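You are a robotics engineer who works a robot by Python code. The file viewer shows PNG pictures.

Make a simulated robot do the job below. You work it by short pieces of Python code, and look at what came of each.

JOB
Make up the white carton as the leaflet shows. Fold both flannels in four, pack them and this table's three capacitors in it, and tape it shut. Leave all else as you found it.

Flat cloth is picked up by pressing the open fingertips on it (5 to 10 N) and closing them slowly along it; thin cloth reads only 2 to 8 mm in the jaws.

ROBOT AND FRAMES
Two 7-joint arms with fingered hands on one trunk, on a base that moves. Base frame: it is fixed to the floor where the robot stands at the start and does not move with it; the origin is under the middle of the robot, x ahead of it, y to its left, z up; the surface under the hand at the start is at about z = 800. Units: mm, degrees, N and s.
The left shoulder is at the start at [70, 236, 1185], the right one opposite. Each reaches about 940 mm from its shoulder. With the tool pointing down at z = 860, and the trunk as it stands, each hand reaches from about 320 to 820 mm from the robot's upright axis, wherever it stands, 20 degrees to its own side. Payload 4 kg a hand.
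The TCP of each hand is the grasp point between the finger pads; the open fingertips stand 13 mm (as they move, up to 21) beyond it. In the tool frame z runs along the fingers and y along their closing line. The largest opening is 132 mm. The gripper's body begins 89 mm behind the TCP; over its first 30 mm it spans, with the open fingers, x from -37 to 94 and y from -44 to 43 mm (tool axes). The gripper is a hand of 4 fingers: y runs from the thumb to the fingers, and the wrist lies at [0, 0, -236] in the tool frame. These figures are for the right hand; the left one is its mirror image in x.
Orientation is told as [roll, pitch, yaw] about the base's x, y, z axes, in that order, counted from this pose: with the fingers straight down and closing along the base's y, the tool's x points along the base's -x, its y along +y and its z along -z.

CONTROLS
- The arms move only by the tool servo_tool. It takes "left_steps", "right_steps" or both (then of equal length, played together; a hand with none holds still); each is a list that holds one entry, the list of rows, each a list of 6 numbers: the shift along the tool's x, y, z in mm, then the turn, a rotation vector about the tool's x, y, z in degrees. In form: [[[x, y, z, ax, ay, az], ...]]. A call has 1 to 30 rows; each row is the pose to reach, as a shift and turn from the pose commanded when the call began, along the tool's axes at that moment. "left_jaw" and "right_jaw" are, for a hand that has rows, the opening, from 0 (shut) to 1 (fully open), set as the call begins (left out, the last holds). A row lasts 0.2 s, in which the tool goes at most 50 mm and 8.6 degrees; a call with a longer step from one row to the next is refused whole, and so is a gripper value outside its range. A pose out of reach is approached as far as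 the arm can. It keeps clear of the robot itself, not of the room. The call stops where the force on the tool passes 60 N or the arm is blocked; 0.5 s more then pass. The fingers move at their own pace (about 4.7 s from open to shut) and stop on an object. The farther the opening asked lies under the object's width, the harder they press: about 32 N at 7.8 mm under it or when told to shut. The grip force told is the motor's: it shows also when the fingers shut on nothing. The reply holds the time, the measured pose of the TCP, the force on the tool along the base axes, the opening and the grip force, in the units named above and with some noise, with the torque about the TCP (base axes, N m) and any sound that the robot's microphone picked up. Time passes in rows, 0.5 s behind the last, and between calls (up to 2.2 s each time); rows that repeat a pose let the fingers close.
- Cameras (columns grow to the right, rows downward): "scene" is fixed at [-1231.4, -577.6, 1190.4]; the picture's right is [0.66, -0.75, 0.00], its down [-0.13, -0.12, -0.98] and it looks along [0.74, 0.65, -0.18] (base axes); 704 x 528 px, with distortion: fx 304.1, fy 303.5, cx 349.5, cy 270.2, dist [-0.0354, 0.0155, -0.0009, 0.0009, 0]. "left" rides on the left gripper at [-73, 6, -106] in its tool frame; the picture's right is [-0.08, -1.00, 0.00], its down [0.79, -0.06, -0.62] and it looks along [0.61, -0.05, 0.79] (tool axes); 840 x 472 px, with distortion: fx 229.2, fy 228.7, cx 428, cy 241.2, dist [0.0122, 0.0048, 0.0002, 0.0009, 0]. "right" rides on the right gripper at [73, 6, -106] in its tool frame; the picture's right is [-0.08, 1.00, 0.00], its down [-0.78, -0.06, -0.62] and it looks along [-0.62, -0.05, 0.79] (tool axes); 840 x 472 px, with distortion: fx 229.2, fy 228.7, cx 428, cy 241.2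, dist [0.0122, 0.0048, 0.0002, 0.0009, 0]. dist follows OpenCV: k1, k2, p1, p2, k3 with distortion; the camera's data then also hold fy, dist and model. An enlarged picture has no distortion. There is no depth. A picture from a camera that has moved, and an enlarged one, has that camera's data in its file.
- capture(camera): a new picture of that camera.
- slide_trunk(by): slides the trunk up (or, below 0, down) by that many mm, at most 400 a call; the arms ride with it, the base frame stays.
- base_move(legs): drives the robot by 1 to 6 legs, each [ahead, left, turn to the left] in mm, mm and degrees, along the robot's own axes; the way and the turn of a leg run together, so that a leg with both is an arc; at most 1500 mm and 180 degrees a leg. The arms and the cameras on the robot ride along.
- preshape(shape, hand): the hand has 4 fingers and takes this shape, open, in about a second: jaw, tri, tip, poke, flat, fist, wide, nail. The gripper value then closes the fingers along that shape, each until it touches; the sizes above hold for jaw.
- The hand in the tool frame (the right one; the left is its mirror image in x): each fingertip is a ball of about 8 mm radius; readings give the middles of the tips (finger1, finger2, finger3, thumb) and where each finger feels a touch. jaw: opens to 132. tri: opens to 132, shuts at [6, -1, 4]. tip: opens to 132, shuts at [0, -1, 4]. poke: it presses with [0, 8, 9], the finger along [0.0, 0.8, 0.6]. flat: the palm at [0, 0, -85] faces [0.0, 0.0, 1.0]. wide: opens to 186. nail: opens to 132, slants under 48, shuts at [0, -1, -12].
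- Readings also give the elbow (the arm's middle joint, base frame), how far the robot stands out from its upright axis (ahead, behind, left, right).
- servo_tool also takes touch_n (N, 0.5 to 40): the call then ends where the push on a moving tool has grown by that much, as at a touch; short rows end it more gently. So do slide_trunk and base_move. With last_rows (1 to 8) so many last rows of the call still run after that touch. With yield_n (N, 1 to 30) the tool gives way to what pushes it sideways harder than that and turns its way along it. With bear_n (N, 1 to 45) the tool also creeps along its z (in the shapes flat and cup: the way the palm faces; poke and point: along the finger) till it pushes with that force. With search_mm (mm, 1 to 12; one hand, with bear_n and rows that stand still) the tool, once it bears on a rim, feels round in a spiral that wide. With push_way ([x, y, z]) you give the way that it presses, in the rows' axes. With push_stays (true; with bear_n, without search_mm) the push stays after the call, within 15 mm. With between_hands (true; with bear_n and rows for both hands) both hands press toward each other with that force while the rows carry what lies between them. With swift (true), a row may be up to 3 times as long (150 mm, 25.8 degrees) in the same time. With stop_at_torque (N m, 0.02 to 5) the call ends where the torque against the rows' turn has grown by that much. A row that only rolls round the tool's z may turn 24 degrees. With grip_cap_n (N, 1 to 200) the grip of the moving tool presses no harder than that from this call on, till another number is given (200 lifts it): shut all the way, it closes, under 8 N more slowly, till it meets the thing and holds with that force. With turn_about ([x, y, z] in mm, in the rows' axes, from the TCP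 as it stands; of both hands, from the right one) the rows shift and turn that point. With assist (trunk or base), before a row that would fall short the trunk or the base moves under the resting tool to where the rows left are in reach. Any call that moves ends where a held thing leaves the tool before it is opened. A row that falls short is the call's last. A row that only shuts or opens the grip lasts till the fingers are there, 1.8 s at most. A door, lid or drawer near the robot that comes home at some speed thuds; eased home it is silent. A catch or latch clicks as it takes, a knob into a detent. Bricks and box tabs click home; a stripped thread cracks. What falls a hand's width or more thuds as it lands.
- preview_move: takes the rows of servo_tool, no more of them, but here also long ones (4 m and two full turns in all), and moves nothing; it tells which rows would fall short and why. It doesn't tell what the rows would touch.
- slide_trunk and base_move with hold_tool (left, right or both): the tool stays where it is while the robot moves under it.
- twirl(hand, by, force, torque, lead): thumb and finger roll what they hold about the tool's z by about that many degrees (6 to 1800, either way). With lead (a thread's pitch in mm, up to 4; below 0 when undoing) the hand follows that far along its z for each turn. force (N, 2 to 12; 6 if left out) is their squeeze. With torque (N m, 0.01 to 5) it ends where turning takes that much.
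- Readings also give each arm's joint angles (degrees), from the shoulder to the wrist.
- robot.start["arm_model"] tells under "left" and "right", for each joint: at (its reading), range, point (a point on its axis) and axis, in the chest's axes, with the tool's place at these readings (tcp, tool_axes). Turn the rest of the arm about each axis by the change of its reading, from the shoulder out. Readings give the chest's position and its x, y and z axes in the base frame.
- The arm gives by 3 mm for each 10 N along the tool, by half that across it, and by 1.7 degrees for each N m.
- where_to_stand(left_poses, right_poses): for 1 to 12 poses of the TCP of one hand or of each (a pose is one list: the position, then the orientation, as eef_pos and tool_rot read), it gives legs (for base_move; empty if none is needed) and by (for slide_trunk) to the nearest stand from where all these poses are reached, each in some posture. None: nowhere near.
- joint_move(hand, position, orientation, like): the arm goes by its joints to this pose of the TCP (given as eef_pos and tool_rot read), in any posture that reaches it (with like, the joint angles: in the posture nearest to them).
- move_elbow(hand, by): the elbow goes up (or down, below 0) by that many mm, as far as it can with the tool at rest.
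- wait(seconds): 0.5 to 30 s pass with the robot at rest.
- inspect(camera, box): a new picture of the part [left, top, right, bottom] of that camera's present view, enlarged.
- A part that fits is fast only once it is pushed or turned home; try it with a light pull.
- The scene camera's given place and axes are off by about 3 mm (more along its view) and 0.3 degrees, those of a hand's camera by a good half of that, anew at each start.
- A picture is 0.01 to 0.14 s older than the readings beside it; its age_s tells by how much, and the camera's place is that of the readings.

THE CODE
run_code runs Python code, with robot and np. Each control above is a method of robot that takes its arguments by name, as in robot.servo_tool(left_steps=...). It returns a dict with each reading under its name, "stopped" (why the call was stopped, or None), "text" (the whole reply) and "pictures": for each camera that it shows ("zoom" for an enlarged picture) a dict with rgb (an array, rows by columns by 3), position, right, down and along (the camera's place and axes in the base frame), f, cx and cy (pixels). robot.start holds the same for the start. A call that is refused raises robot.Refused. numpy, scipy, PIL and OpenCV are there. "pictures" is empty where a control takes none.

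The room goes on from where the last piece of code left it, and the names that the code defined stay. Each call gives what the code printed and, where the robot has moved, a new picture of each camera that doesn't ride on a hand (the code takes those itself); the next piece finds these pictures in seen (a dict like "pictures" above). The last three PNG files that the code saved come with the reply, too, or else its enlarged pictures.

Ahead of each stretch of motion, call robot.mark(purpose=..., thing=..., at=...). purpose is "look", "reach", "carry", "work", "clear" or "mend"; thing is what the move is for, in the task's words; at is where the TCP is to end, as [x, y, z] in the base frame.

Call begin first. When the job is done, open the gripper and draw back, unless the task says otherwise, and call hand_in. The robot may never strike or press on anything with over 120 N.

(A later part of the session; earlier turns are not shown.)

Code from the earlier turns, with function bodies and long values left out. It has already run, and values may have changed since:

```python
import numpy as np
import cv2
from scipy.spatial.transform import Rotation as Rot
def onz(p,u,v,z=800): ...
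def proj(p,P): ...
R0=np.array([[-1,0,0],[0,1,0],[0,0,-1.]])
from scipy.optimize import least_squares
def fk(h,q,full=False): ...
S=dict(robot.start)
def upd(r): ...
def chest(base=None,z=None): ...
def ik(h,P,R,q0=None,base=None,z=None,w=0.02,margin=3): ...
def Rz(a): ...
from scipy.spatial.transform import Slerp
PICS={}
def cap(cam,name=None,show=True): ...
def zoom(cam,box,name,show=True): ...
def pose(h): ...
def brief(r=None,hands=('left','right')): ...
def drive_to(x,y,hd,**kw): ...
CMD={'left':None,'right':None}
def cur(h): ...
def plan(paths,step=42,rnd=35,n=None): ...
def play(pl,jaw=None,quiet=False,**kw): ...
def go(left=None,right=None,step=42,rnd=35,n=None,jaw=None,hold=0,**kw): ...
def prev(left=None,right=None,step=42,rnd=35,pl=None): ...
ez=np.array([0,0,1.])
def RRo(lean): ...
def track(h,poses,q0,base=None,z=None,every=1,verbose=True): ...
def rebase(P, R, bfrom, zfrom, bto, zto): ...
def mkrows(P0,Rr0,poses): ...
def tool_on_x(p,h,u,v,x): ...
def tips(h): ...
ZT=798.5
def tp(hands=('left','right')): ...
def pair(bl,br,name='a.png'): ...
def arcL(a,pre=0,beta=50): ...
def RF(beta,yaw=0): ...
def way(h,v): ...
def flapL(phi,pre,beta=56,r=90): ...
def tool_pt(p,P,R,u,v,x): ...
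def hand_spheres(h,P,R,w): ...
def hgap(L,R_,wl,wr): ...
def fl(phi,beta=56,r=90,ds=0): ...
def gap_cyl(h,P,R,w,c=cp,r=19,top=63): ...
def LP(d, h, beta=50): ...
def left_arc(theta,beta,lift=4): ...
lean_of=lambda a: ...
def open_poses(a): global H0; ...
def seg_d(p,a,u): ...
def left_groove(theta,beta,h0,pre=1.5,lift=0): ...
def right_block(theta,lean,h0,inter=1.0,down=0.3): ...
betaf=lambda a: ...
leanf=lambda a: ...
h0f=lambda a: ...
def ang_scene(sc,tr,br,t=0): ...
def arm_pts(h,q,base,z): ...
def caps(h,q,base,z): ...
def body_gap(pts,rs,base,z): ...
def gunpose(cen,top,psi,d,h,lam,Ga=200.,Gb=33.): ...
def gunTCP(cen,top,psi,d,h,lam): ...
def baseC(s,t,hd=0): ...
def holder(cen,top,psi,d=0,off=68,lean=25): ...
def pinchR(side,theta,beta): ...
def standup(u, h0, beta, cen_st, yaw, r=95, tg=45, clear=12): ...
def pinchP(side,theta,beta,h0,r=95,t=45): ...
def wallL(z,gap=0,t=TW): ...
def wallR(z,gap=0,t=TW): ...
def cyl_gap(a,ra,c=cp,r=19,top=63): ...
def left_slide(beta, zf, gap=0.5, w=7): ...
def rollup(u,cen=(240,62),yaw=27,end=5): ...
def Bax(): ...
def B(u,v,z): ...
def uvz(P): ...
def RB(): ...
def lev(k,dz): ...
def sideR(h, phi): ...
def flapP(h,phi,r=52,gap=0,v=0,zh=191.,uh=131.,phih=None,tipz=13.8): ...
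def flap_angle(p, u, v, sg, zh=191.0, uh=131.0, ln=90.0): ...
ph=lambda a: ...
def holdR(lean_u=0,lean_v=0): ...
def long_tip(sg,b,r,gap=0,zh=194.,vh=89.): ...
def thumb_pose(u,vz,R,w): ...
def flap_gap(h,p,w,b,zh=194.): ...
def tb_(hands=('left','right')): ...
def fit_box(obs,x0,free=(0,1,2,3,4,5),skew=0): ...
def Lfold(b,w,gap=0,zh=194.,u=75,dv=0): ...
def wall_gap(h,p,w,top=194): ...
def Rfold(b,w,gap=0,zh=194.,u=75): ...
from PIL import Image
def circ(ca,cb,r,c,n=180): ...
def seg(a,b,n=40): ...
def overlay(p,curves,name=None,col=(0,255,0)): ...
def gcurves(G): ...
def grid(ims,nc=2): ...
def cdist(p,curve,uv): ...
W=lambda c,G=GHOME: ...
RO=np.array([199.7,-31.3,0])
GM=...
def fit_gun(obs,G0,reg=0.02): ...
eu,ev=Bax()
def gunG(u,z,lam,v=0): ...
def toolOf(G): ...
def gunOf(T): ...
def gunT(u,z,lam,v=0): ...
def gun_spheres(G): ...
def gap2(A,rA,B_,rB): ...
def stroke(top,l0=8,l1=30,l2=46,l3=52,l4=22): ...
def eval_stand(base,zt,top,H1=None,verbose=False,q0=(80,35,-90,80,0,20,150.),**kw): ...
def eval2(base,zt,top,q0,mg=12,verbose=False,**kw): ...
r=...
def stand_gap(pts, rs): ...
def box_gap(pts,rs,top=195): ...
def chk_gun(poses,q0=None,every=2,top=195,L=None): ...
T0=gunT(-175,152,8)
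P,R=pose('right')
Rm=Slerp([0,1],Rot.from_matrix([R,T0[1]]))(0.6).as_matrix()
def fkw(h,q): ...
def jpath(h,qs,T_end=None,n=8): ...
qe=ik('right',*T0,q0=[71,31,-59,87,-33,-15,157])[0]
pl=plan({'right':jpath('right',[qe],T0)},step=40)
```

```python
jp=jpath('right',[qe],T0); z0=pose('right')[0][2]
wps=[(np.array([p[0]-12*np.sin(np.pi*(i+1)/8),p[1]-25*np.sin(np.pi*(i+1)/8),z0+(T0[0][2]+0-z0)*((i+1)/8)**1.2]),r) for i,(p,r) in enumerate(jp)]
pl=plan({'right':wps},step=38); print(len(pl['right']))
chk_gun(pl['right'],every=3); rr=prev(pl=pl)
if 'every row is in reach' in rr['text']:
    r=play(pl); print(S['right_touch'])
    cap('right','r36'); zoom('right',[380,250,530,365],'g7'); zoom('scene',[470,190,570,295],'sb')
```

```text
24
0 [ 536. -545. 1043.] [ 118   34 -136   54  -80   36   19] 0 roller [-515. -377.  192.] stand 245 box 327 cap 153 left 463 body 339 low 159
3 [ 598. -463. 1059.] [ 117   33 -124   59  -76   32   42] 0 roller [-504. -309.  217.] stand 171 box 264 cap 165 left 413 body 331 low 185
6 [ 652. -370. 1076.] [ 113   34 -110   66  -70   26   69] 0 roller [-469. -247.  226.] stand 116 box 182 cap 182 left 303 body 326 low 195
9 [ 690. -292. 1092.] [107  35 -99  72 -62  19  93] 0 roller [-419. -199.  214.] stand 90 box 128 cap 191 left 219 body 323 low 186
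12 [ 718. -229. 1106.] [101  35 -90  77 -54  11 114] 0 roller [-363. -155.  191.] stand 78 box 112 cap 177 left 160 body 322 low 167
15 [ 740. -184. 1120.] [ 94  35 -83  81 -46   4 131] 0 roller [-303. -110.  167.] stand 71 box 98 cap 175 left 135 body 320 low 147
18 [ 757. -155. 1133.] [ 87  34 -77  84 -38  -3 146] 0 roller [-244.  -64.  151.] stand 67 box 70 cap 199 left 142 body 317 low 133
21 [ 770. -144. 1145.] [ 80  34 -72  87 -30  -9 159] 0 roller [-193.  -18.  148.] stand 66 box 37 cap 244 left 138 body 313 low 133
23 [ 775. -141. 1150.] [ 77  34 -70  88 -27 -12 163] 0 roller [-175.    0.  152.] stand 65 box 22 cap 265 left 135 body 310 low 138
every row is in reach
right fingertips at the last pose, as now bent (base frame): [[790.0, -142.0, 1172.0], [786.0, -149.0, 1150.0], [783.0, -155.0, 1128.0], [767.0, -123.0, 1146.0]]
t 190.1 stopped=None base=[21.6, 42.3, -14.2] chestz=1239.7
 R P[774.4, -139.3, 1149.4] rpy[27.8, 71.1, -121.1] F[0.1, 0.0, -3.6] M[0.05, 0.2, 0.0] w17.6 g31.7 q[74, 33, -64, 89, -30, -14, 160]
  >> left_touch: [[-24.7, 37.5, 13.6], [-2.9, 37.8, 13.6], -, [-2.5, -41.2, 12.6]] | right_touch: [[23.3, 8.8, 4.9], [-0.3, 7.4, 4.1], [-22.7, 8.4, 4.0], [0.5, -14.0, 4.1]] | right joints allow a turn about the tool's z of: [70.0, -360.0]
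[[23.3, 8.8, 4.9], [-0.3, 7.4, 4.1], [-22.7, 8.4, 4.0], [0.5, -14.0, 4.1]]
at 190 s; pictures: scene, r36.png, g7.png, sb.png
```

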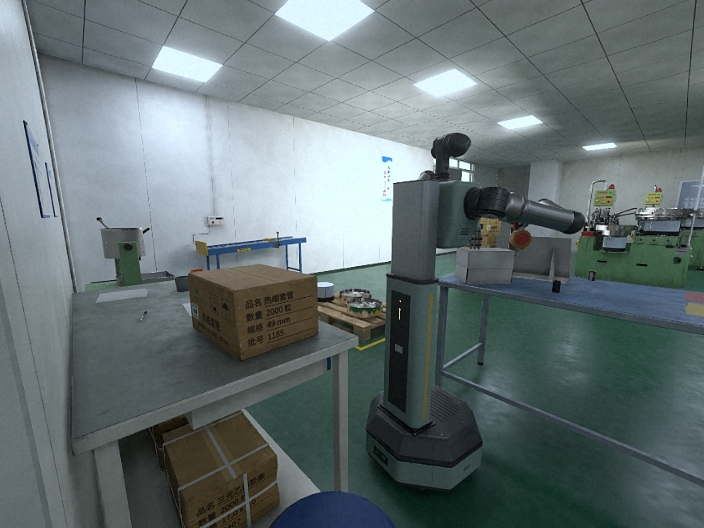

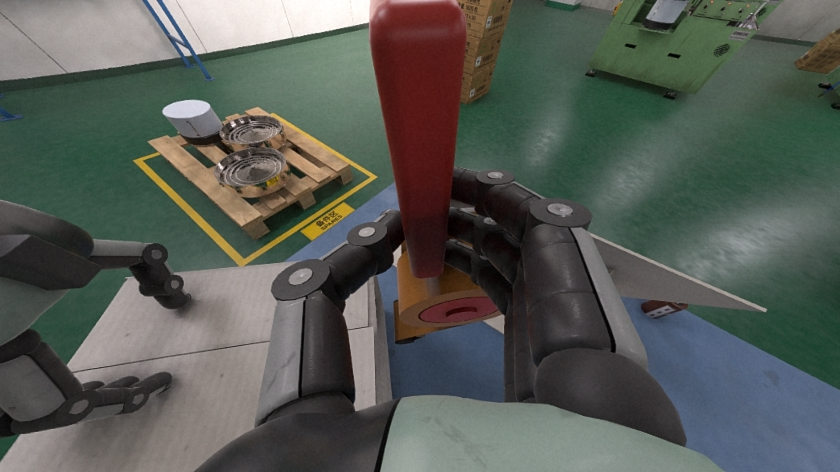

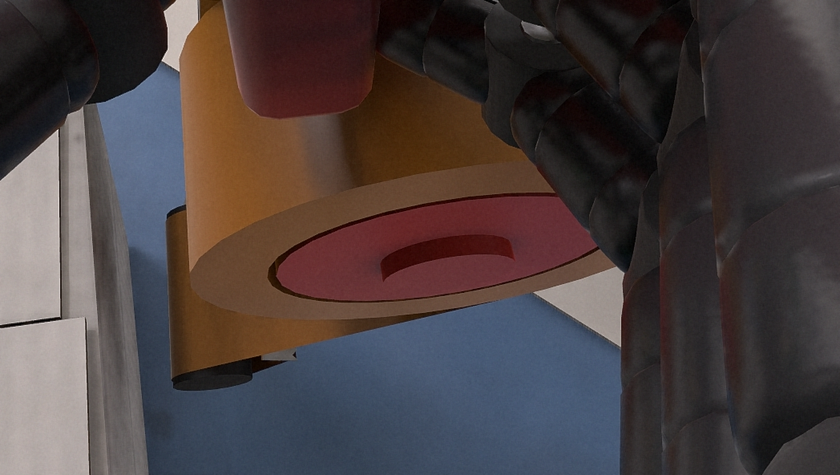

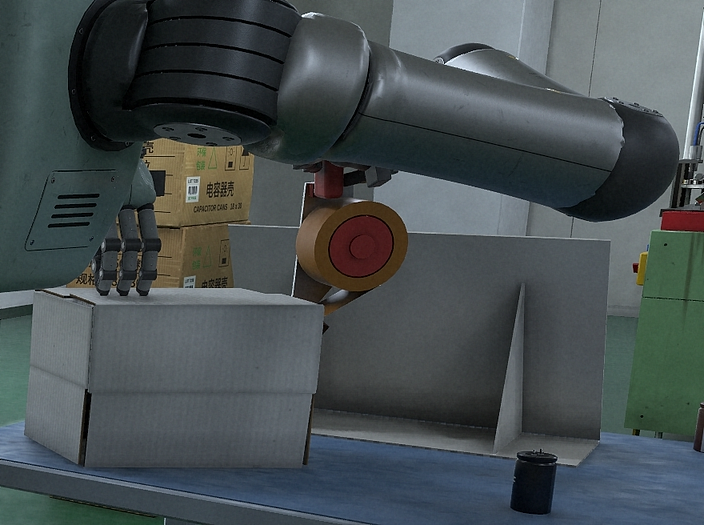

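```python
g7=PICS['g7']; r36=PICS['r36']; P,R=pose('right'); G0=gunOf((P,R))
obs=[(g7,'roll',[(188,280),(205,303),(270,318),(370,317),(470,303),(560,282),(205,246),(270,207),(370,179),(500,162)]),
     (g7,'red',[(276,273),(370,301),(470,289),(560,265),(370,212),(500,196)]),
     (g7,'hub',[(382,279),(450,255),(514,258)]),
     (g7,'roller',[(173,384),(252,376),(212,390),(212,372)]),(g7,'rollerb',[(167,214),(180,206)]),
     (r36,'hl',[(465,40),(455,140),(445,260)]),(r36,'hr',[(372,40),(392,150),(409,260)])]
G,res=fit_gun(obs,G0); print(res.round(1))
GT=(R.T@(G[0]-P),R.T@G[1]); print(GT[0],np.degrees(Rot.from_matrix(R0.T@GT[1]).as_rotvec()))
print('roller',uvz(G[0]+G[1]@RO),'axis c in box',np.array([G[1][:,2]@x for x in(eu,ev,ez)]).round(3))
f=lambda p,u,v,z=195: uvz(onz(p,u,v,ZT+z)).round(1)
print('seam R',f(g7,61,318),f(g7,86,317),'short hinge',f(g7,97,317,192),f(g7,84,110,192),f(g7,107,470,192),'seam',f(r36,270,343),f(r36,170,356),f(r36,80,371))
print('far corners',f(r36,126,278),f(r36,372,258))
bx=[seg(B(-132,-92,195),B(132,-92,195)),seg(B(-132,92,195),B(132,92,195)),seg(B(-132,0,195),B(132,0,195)),seg(B(-132,-92,192),B(-132,92,192)),seg(B(132,-92,192),B(132,92,192)),seg(B(-132,-92,0),B(-132,-92,192)),seg(B(132,-92,0),B(132,-92,192))]
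Image.fromarray(grid([overlay(PICS[k],gcurves(G)+bx) for k in('g7','r36','sb','l33')])).save('a.png')
```

```text
[ 0.4  1.2  0.6  0.  -0.5 -0.6  0.3  0.9  0.1 -1.  -0.5  0.  -0.3 -0.1  1.1 -0.4 -0.3 -0.6 -0.   0.4 -0.1  0.1  0.8  0.1 -0.6  0.3  0.2 -1.8  0.5
 -1.2  0.3]
[-0.1 -2.2  0.9] [-5.7 19.3 -2.7]
roller [-164.7   10.2  148.6] axis c in box [ 0. -1. -0.]
seam R [-125.4   -4.3  195. ] [-131.7   -5.   195. ] short hinge [-134.2   -4.5  192. ] [-132.4   56.1  192. ] [-135.4  -40.8  192. ] seam [-30.8  -6.2 195. ] [ 52.6  -4.  195. ] [114.7  -4.3 195. ]
far corners [128.3  85.8 195. ] [-131.4   81.1  195. ]
at 190 s; pictures: a.png
```

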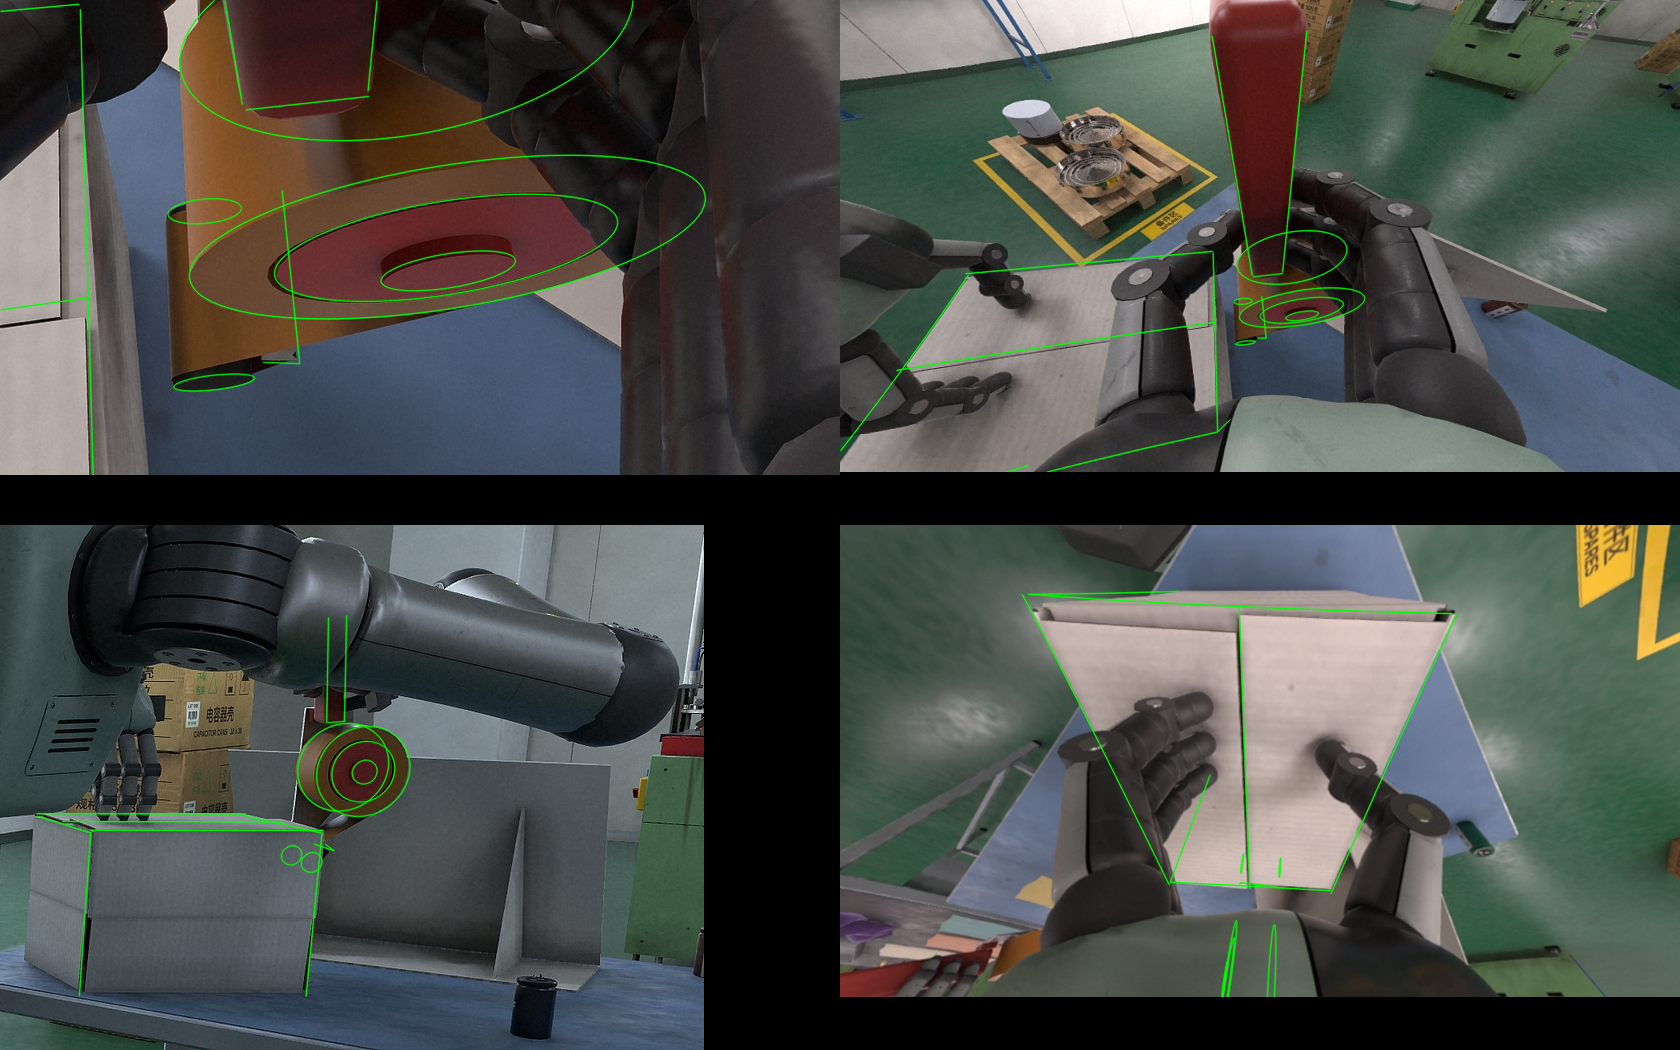

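```python
def rol():
    G=gunOf(pose('right')); a=G[1][:,0]
    return uvz(G[0]+G[1]@RO).round(1),round(float(np.degrees(np.arctan2(-a@eu,-a@ez))),1)
def Fb(h,mean=False):
    F=np.array(S[h+('_mean force' if mean else '_force')]); M=np.array(S[h+'_moment']); return np.array([F@eu,F@ev,F[2]]).round(1),np.array([M@eu,M@ev,M[2]]).round(2)
TOP=191; VS=-3
robot.mark(purpose='work',thing='tape the carton bottom',at=[float(x) for x in gunT(-146,TOP-48,6,VS)[0]])
r=go(right=[gunT(-150,TOP-48,6,VS)],step=14,n=3); print(rol(),Fb('right'))
r=play({'right':[cur('right')]*6},bear_n=3.5,push_way=way('right',eu)); print(rol(),Fb('right'),Fb('right',True),Fb('left'))
cap('right','r37',show=False); zoom('right',[330,240,530,390],'g8')
```

```text
t 191.2 stopped=None base=[21.6, 42.3, -14.2] chestz=1239.7
 R P[758.6, -130.0, 1143.6] rpy[28.0, 69.2, -118.6] F[-0.1, -0.1, -2.9] M[-0.03, 0.28, -0.02] w17.2 g32.4 q[74, 34, -64, 91, -33, -14, 160]
  >> left_touch: [[-24.5, 37.9, 14.1], [-2.4, 38.3, 13.5], -, [-1.3, -41.3, 12.9]] | right_touch: [[22.7, 7.7, 5.3], [0.0, 8.3, 4.7], [-23.2, 8.3, 3.5], [0.2, -14.1, 4.3]] | right joints allow a turn about the tool's z of: [60.0, -360.0]
(array([-149.7,   -2.6,  142.5]), 6.0) (array([-0. , -0.1, -2.9]), array([ 0.2,  0.2, -0. ]))
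t 192.8 stopped=None base=[21.6, 42.3, -14.2] chestz=1239.7
 R P[753.3, -122.7, 1144.2] rpy[28.6, 69.1, -118.1] F[0.5, -0.4, -3.2] M[-0.11, 0.14, -0.03] w17.6 g32.2 q[74, 34, -64, 93, -33, -15, 161]
  >> left_mean force: [-1.54, 0.94, 14.75] | left_touch: [[-25.6, 38.1, 13.6], [-3.7, 38.4, 13.6], -, [-1.2, -40.6, 13.2]] | right_mean force: [0.31, -0.21, -3.05] | right_touch: [[23.1, 7.5, 3.8], [0.1, 7.0, 3.9], [-23.3, 8.1, 4.4], [-0.5, -15.1, 3.9]] | right joints allow a turn about the tool's z of: [60.0, -360.0]
(array([-141.6,   -2. ,  143. ]), 6.3) (array([-0.6,  0.1, -3.2]), array([ 0.2,  0. , -0. ])) (array([-0.4,  0.1, -3. ]), array([ 0.2,  0. , -0. ])) (array([ 1.8, -0.6, 14.8]), array([-0.3,  0.1,  0.1]))
at 193 s; pictures: scene, g8.png
```

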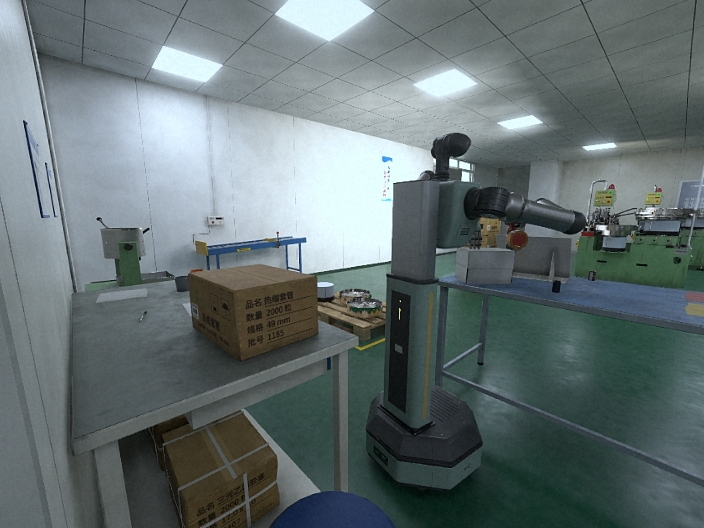

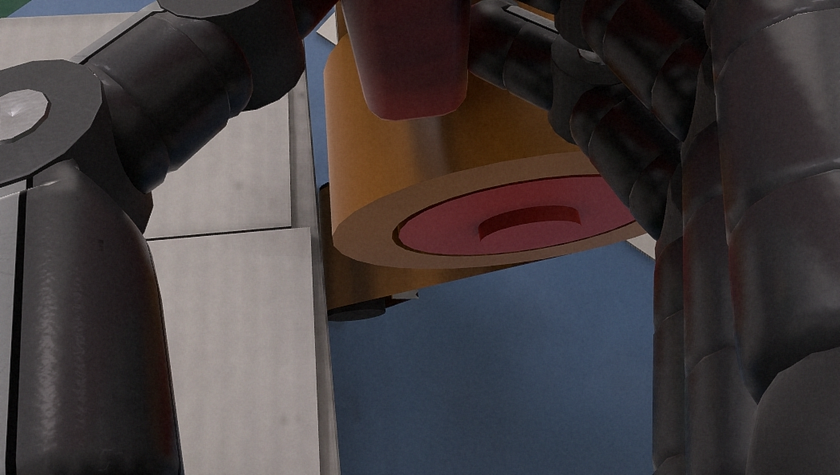

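```python
def twist(T,deg):
    """turn the tool about the grip, about the box's v axis; + moves the roller toward +u"""
    return T[0],Rot.from_rotvec(ev*np.radians(deg)).as_matrix()@T[1]
T=cur('right'); T2=twist(T,6); G=gunOf(T2); print(uvz(G[0]+G[1]@RO))
r=go(right=[T2],n=4,hold=2); print(rol(),Fb('right'),Fb('right',True),Fb('left')); print(S['right_fingertips'])
zoom('right',[330,240,530,390],'g8'); zoom('scene',[490,215,550,275],'sb')
```

```text
[-120.4   -2.   145.3]
t 194.2 stopped=None base=[21.7, 42.3, -14.2] chestz=1239.6
 R P[753.7, -124.0, 1143.7] rpy[12.7, 70.3, -133.1] F[1.6, -1.9, -3.1] M[-0.45, -0.07, -0.04] w18.0 g32.5 q[70, 32, -57, 91, -38, -14, 163]
  >> left_mean force: [-1.92, 1.4, 15.11] | left_touch: [[-24.7, 38.4, 13.3], [-2.5, 39.0, 14.8], -, [-2.3, -40.7, 12.4]] | right_mean force: [1.6, -1.99, -3.17] | right_touch: [[23.4, 6.1, 3.9], [0.1, 8.0, 3.8], [-22.9, 9.8, 4.9], [1.3, -14.0, 4.1]] | right joints allow a turn about the tool's z of: [50.0, -360.0]
(array([-123. ,   -3.1,  144.6]), 0.6) (array([-2.5, -0. , -3.1]), array([ 0.2, -0.4, -0. ])) (array([-2.6, -0.1, -3.2]), array([ 0.2, -0.4, -0. ])) (array([ 2.1, -0.7, 14.9]), array([-0.4,  0.1,  0.1]))
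[[23.4, 11.0, 4.1], [0.5, 13.2, 4.0], [-22.9, 14.7, 5.1], [-0.1, -20.3, 4.0]]
at 194 s; pictures: scene, g8.png, sb.png
```

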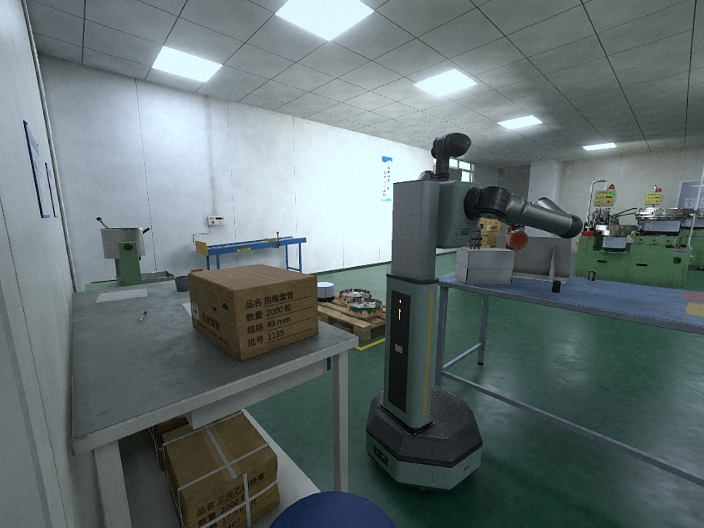

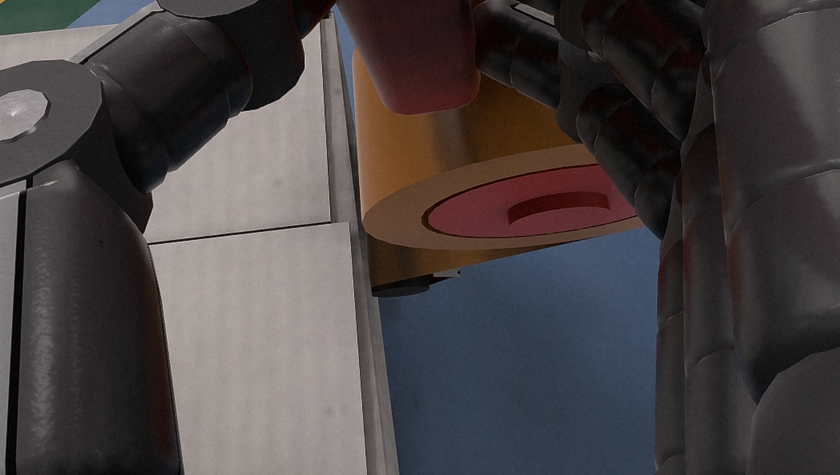

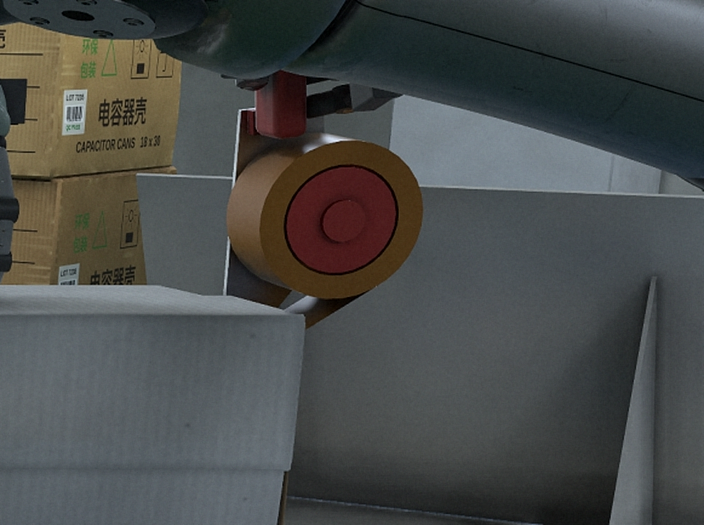

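```python
T=cur('right')
r=go(right=[(T[0]+ez*22,T[1])],n=4); print(rol(),Fb('right'),Fb('left')); print(S['right_fingertips'])
zoom('right',[330,240,530,390],'g8'); cap('right','r38')
```

```text
t 195.4 stopped=None base=[21.6, 42.3, -14.2] chestz=1239.6
 R P[753.6, -123.2, 1166.2] rpy[12.7, 70.4, -133.0] F[1.3, -1.8, -3.1] M[-0.4, -0.14, -0.07] w18.0 g31.8 q[70, 30, -53, 90, -43, -15, 162]
  >> left_touch: [[-24.7, 37.6, 14.1], [-2.3, 37.8, 14.3], -, [-1.6, -40.7, 12.1]] | right_touch: [[22.6, 6.3, 3.3], [0.1, 8.4, 3.4], [-22.7, 10.3, 4.9], [1.0, -14.5, 3.4]] | right joints allow a turn about the tool's z of: [50.0, -360.0]
(array([-122.3,   -2.4,  167.1]), 0.6) (array([-2.2, -0.2, -3.1]), array([ 0.1, -0.4, -0.1])) (array([ 2.1, -0.3, 15. ]), array([-0.3,  0.1,  0.1]))
[[23.4, 11.0, 4.1], [0.5, 13.2, 4.0], [-22.9, 14.7, 5.1], [-0.1, -20.3, 4.0]]
at 195 s; pictures: scene, g8.png, r38.png
```

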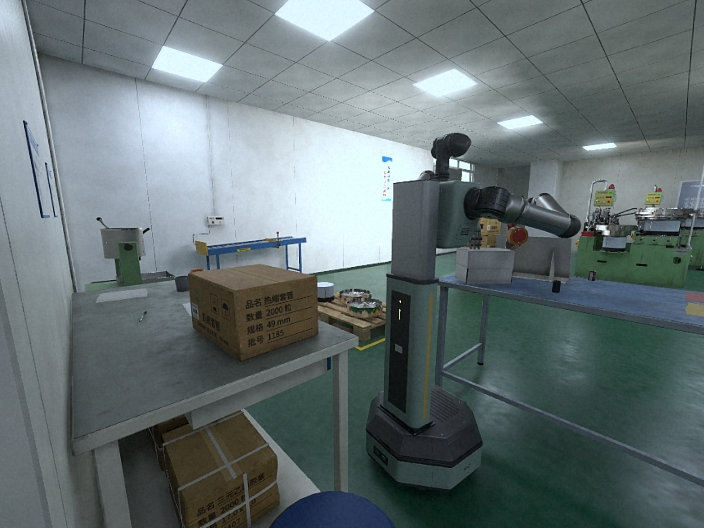

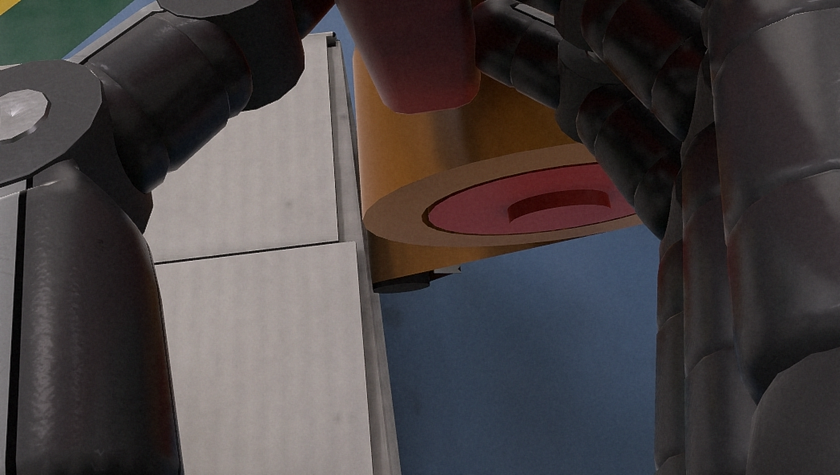

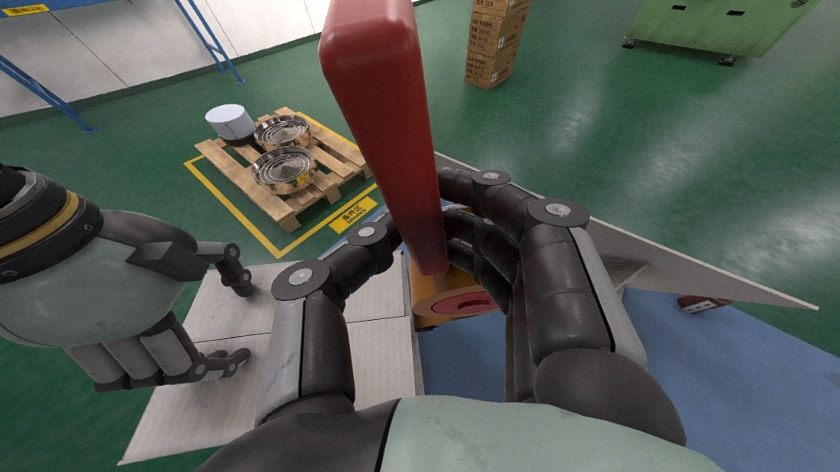

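```python
zoom('right',[400,295,470,345],'g9')
for lam in (-20,-30,-40):
    print('lam',lam)
    pl=plan({'right':[gunT(-160,160,0,VS),gunT(-165,143,lam,VS)]},step=30)
    chk_gun(pl['right'],every=50); prev(pl=pl)
```

```text
lam -20
0 [ 760. -130. 1164.] [ 71  30 -53  87 -42 -13 161] 0 roller [-130.   -2.  166.] stand 86 box -18 cap 283 left 128 body 302 low 150
6 [ 825. -209. 1118.] [ 76  23 -53  51 -48  11 160] 0 roller [-165.   -3.  143.] stand 41 box 19 cap 261 left 197 body 320 low 125
every row is in reach
right fingertips at the last pose, as now bent (base frame): [[844.0, -216.0, 1134.0], [835.0, -217.0, 1113.0], [826.0, -218.0, 1091.0], [816.0, -192.0, 1122.0]]
lam -30
0 [ 760. -130. 1164.] [ 71  30 -53  87 -42 -13 161] 0 roller [-130.   -2.  166.] stand 86 box -18 cap 283 left 128 body 302 low 150
8 [ 844. -231. 1098.] [ 84  14 -64  25 -49  31 162] 0 roller [-165.   -3.  143.] stand 25 box 19 cap 256 left 197 body 321 low 124
every row is in reach
right fingertips at the last pose, as now bent (base frame): [[864.0, -240.0, 1110.0], [853.0, -238.0, 1091.0], [842.0, -236.0, 1070.0], [835.0, -215.0, 1106.0]]
lam -40
0 [ 760. -130. 1164.] [ 71  30 -53  87 -42 -13 161] 0 roller [-130.   -2.  166.] stand 86 box -18 cap 283 left 128 body 302 low 150
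10 [ 860. -250. 1073.] [ 85   8 -71  10 -45  42 169] 24 roller [-165.   -3.  143.] stand 14 box 19 cap 242 left 198 body 314 low 122
right hand would fall short: row 11 (row 11: the arm is stretched; short by 6.0 mm and 1.0 degrees; the last pose is in reach with the trunk moved by -50.0 mm; with assist the robot looks for a place from which the rows are in reach)
right fingertips at the last pose, as now bent (base frame): [[882.0, -260.0, 1082.0], [868.0, -256.0, 1064.0], [855.0, -252.0, 1045.0], [853.0, -235.0, 1084.0]]
at 195 s; pictures: scene, g9.png
```

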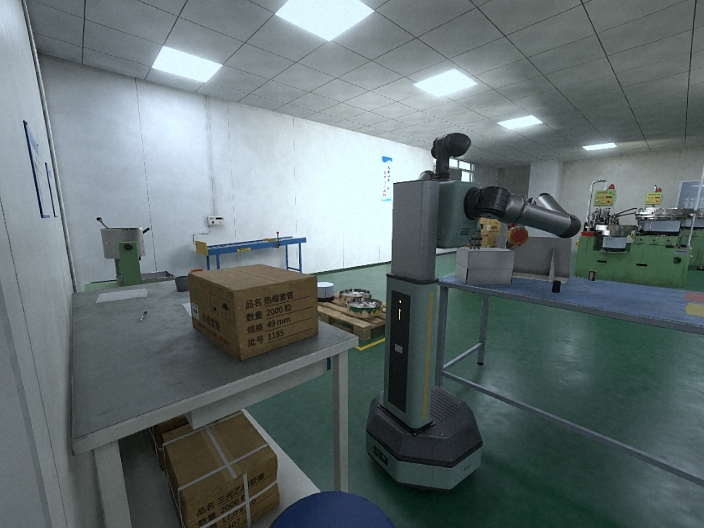

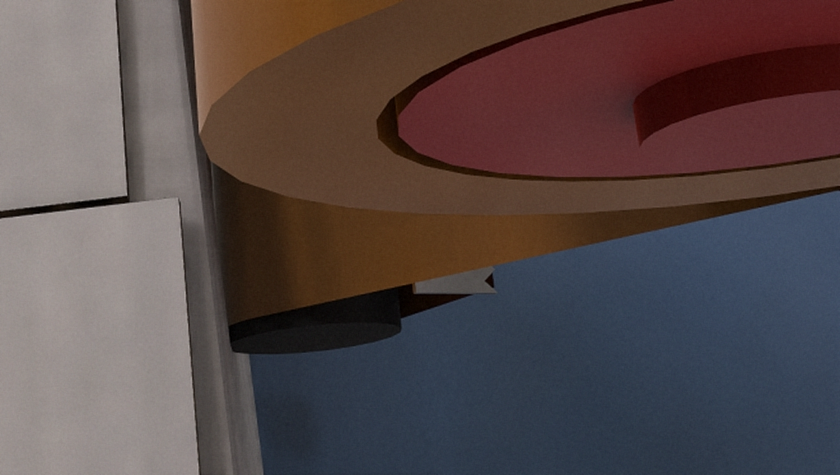

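```python
robot.mark(purpose='mend',thing='stick the tape end on the carton wall',at=[float(x) for x in gunT(-160,143,-22,VS)[0]])
r=go(right=[gunT(-158,164,-3,VS),gunT(-163,143,-22,VS)],step=26); print(rol(),Fb('right'),Fb('left')); print(S['right_fingertips'])
cap('right','r39'); zoom('right',[380,250,530,365],'g7'); zoom('scene',[490,215,570,295],'sb')
```

```text
t 197.5 stopped=None base=[21.6, 42.3, -14.2] chestz=1239.7
 R P[827.5, -211.5, 1113.9] rpy[-42.2, 62.1, 176.2] F[-0.2, 0.4, -3.2] M[-0.16, 0.1, -0.08] w17.6 g31.9 q[74, 20, -44, 48, -54, 7, 154]
  >> left_touch: [[-24.9, 37.8, 14.2], [-3.1, 38.4, 13.7], -, [-1.6, -40.8, 12.4]] | right_touch: [[23.4, 8.1, 4.4], [-0.2, 8.1, 3.3], [-23.0, 7.9, 3.8], [0.1, -14.1, 3.9]] | right joints allow a turn about the tool's z of: [100.0, -360.0]
(array([-162.6,   -3.9,  142.4]), -22.0) (array([ 0.4,  0.1, -3.2]), array([ 0.2, -0.1, -0.1])) (array([ 1.5, -0.6, 14.3]), array([-0.3,  0.1,  0.1]))
[[23.6, 13.1, 3.9], [0.5, 13.2, 4.0], [-22.4, 12.7, 4.4], [-0.1, -20.3, 4.0]]
at 197 s; pictures: scene, r39.png, g7.png, sb.png
```

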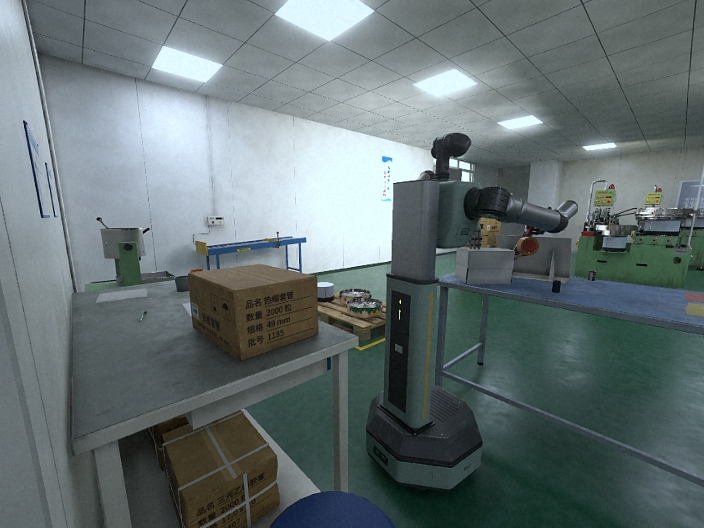

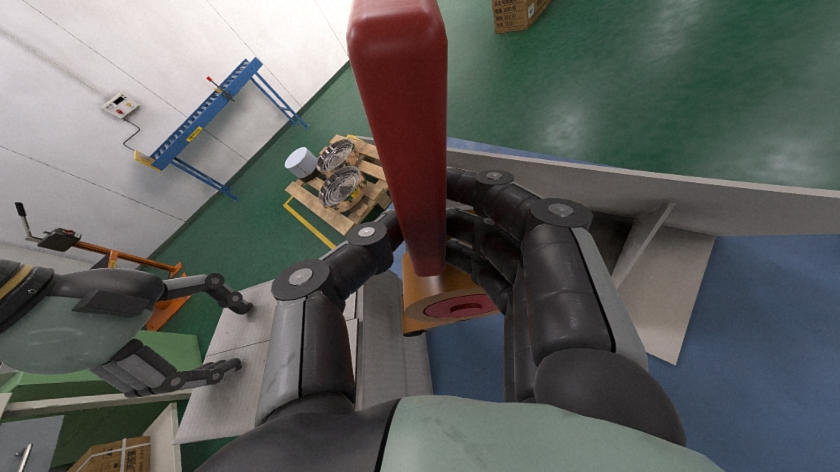

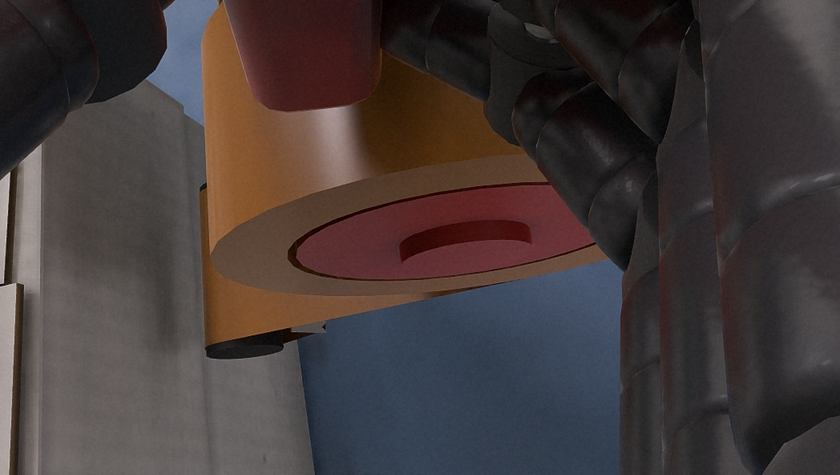

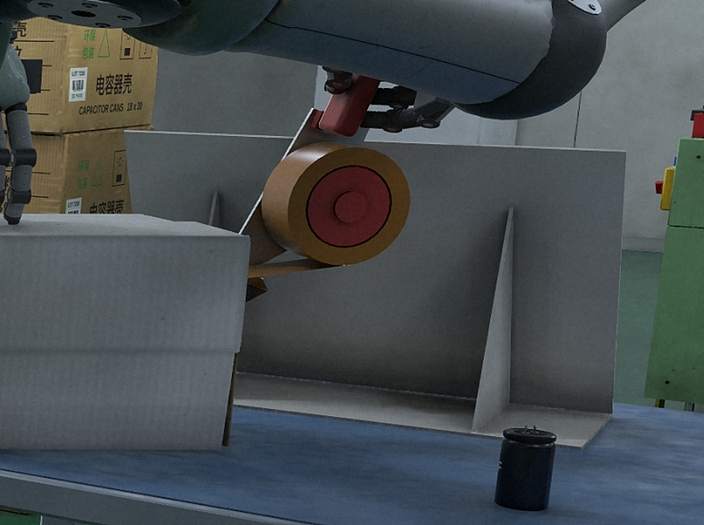

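```python
from scipy import ndimage as ndi
def auto_gun(G0=None,name='a.png',show=True,extra=()):
    """fit the gun's pose from the red disc and the red handle in two enlarged pictures of the right camera"""
    T=pose('right'); G0=G0 or gunOf(T)
    pz=zoom('right',[360,235,560,385],'gz',show=False); ph=cap('right','gh',show=False); obs=[]
    for p,kind in((pz,'disc'),(ph,'handle')):
        im=cv2.GaussianBlur(p['rgb'],(0,0),1.0).astype(float); r_,g_,b_=im[...,0],im[...,1],im[...,2]
        m=(r_>1.55*g_)&(r_>38)&(g_<1.22*b_+4); lab,n=ndi.label(ndi.binary_opening(m,iterations=1))
        c=proj(p,W(np.array([[95.6,27.2,26]] if kind=='disc' else [[-40,0,14.]]),G0))[0]
        idx=[i+1 for i,a in enumerate(ndi.sum(m,lab,range(1,n+1))) if a>1500]
        cm=np.array(ndi.center_of_mass(m,lab,idx))[:,::-1]; k=idx[np.argmin(np.linalg.norm(cm-c,axis=1))]
        mk=ndi.binary_fill_holes(lab==k); cs=max(cv2.findContours(mk.astype(np.uint8),cv2.RETR_EXTERNAL,cv2.CHAIN_APPROX_NONE)[0],key=len)[:,0]
        if kind=='disc':
            dt=ndi.binary_dilation(mk,iterations=9); br=(r_>1.2*b_+8)&(g_>1.12*b_)   # brown roll just outside
            near=ndi.uniform_filter((br&~mk).astype(float),21)
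            pts=np.array([q for q in cs[::12] if near[q[1],q[0]]>0.12]); obs.append((p,'red',pts))
        else:
            ys=np.arange(70,165,12); obs.append((p,'hl',[(np.where(mk[y])[0].max()+.5,y) for y in ys])); obs.append((p,'hr',[(np.where(mk[y])[0].min()-.5,y) for y in ys]))
    obs+=[(pz,k,uv) for k,uv in extra]
    def mk_(x): return (G0[0]+x[:3],Rot.from_rotvec(np.radians(x[3:])).as_matrix()@G0[1])
    o0=T[0]+T[1]@np.array([0,-2,0.5])
    def f(x):
        G=mk_(x); return np.r_[np.concatenate([cdist(p,W(GM[k],G),uv)*(1 if p is pz else .3) for p,k,uv in obs]),0.5*(G[0]-o0)]
    s=least_squares(f,np.zeros(6),jac='3-point',loss='soft_l1',f_scale=0.6); G=mk_(s.x)
    gt=(T[1].T@(G[0]-T[0]),T[1].T@G[1]); a=G[1][:,0]
    print('gun in tool',gt[0].round(1),np.degrees(Rot.from_matrix(R0.T@gt[1]).as_rotvec()).round(1),'rms',round(float(np.sqrt((s.fun**2).mean())),2),'| roller',uvz(G[0]+G[1]@RO).round(1),'lam',round(float(np.degrees(np.arctan2(-a@eu,-a@ez))),1),'axis off (u,z) deg',np.degrees([G[1][:,2]@eu,G[1][:,2]@ez]).round(1))
    if show: Image.fromarray(overlay(pz,gcurves(G))).save(name)
    return gt
gt=auto_gun()
```

```text
gun in tool [ 0.9 -3.1 -0.4] [-4.  21.4  0.2] rms 0.24 | roller [-172.     3.   138.5] lam -18.8 axis off (u,z) deg [ 1.6 -1.3]
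at 197 s; pictures: a.png
```

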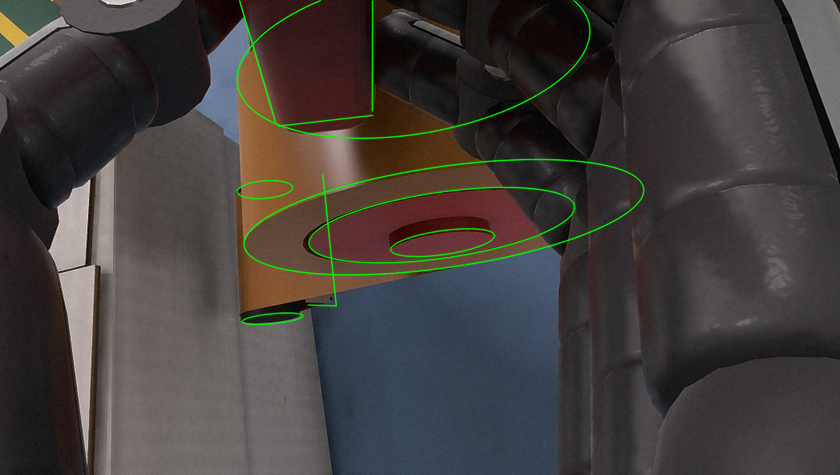

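```python
GT=gt
def gunG(u,z,lam,v=0,yaw=0):
    eu,ev=Bax(); l=np.radians(lam); a=-(np.sin(l)*eu+np.cos(l)*ez); b=-np.cos(l)*eu+np.sin(l)*ez
    Rg=Rz(yaw)@np.stack([a,b,np.cross(a,b)],1); return B(u,v,z)-Rg@RO,Rg
def gunT(u,z,lam,v=0,yaw=0): return toolOf(gunG(u,z,lam,v,yaw))
Gx=gunG(0,0,0,0,1.8); print(np.degrees(Gx[1][:,2]@eu))
Tc=gunT(-146.5,143,-24,VS,1.8)
robot.mark(purpose='work',thing='stick the tape end on the carton wall',at=[float(x) for x in Tc[0]])
r=go(right=[Tc,twist(Tc,10)],step=16,rnd=10,hold=2); print(rol(),Fb('right'),Fb('right',True),Fb('left')); print(S['right_fingertips'])
g_=auto_gun(); zoom('right',[390,290,470,350],'g9')
```

```text
-1.7997039264789856
t 199.5 stopped=None base=[21.7, 42.3, -14.2] chestz=1239.8
 R P[828.2, -204.7, 1108.4] rpy[-57.5, 50.6, 167.3] F[2.1, -2.3, -3.6] M[-0.65, -0.35, -0.03] w18.0 g32.7 q[87, 10, -62, 16, -59, 34, 159]
  >> left_mean force: [-1.97, 1.56, 15.18] | left_touch: [[-24.9, 38.4, 13.8], [-1.6, 37.0, 14.3], -, [-1.8, -41.3, 12.8]] | right_mean force: [2.14, -2.39, -3.42] | right_touch: [[22.9, 5.0, 3.2], [-0.9, 8.6, 3.7], [-23.9, 12.2, 6.4], [0.7, -14.5, 3.3]] | right joints allow a turn about the tool's z of: [10.0, -360.0]
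(array([-126.8,   -3.5,  162. ]), -33.0) (array([-3.1,  0.1, -3.6]), array([ 0.1, -0.7, -0. ])) (array([-3.2,  0.1, -3.4]), array([ 0.1, -0.7, -0. ])) (array([ 2.3, -0.5, 15.1]), array([-0.4,  0.1,  0.1]))
[[22.9, 9.7, 3.3], [0.1, 13.7, 3.9], [-22.8, 17.2, 5.9], [-0.1, -20.3, 4.0]]
gun in tool [ 5.5 -1.9 -4.5] [-1.5 24.7  8.3] rms 0.87 | roller [-154.5    6.1  148.1] lam -24.5 axis off (u,z) deg [ 0.2 -2.3]
at 200 s; pictures: scene, a.png, g9.png
```

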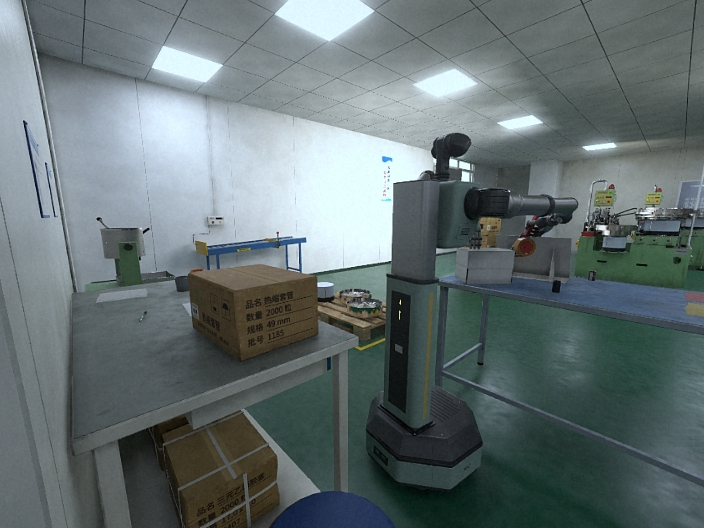

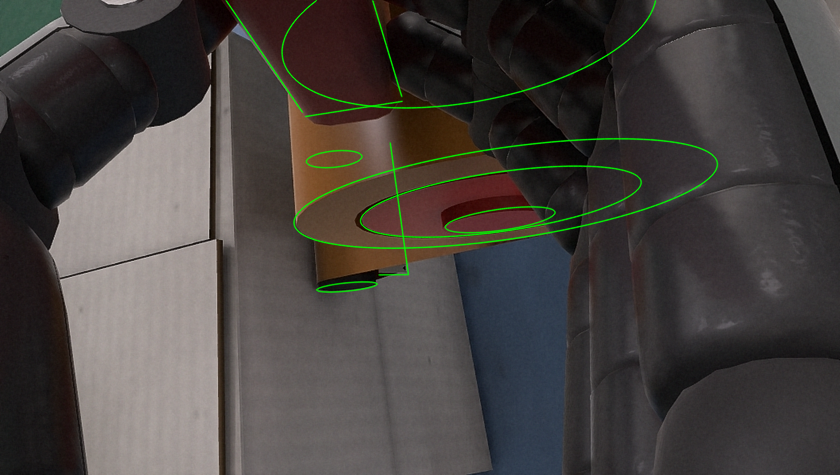

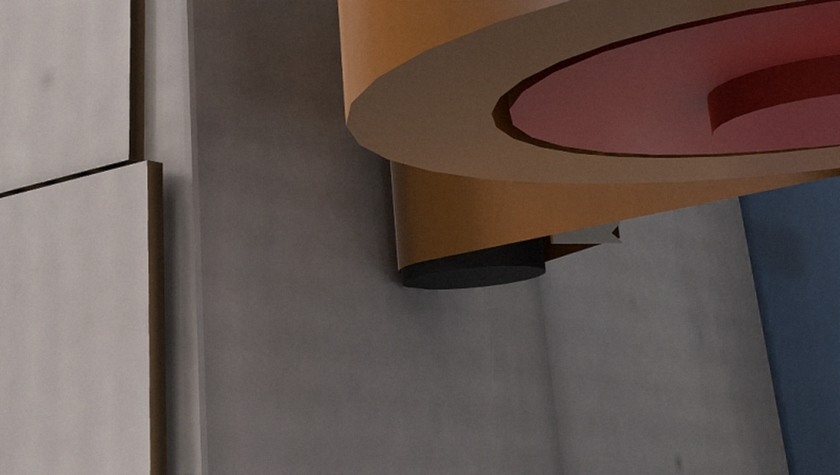

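```python
T=cur('right'); T2=(T[0]+ez*16+eu*3,T[1]); prev(right=[T2])
r=go(right=[T2],n=3); print(rol(),Fb('right'),Fb('left')); print(S['right_fingertips'])
g_=auto_gun(show=False); zoom('right',[390,280,470,340],'g9'); cap('right','r40')
```

```text
every row is in reach
right fingertips at the last pose, as now bent (base frame): [[844.0, -207.0, 1136.0], [832.0, -206.0, 1116.0], [820.0, -203.0, 1096.0], [814.0, -184.0, 1135.0]]
t 200.6 stopped=None base=[21.6, 42.3, -14.2] chestz=1239.8
 R P[827.0, -201.4, 1124.9] rpy[-57.4, 50.7, 167.3] F[2.4, -2.8, -3.7] M[-0.65, -0.43, -0.03] w18.0 g32.2 q[88, 10, -58, 17, -62, 30, 157]
  >> left_touch: [[-24.8, 38.6, 13.9], [-2.1, 38.1, 13.3], -, [-2.3, -40.7, 13.6]] | right_touch: [[21.8, 5.0, 2.7], [-1.2, 8.2, 3.7], [-23.9, 12.8, 6.3], [1.0, -13.9, 3.1]] | right joints allow a turn about the tool's z of: [10.0, -360.0]
(array([-123.8,   -2. ,  178.2]), -32.9) (array([-3.7,  0. , -3.7]), array([ 0.1, -0.8, -0. ])) (array([ 2.4, -0.7, 15.3]), array([-0.4,  0.1,  0.1]))
[[22.9, 9.7, 3.3], [0.1, 13.7, 3.9], [-22.8, 17.2, 5.9], [-0.1, -20.3, 4.0]]
gun in tool [ 9.1 -1.5 -8.1] [-1.2 25.3  8.8] rms 1.18 | roller [-156.1    7.7  167.3] lam -23.9 axis off (u,z) deg [ 0.7 -2.7]
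at 201 s; pictures: scene, g9.png, r40.png
```

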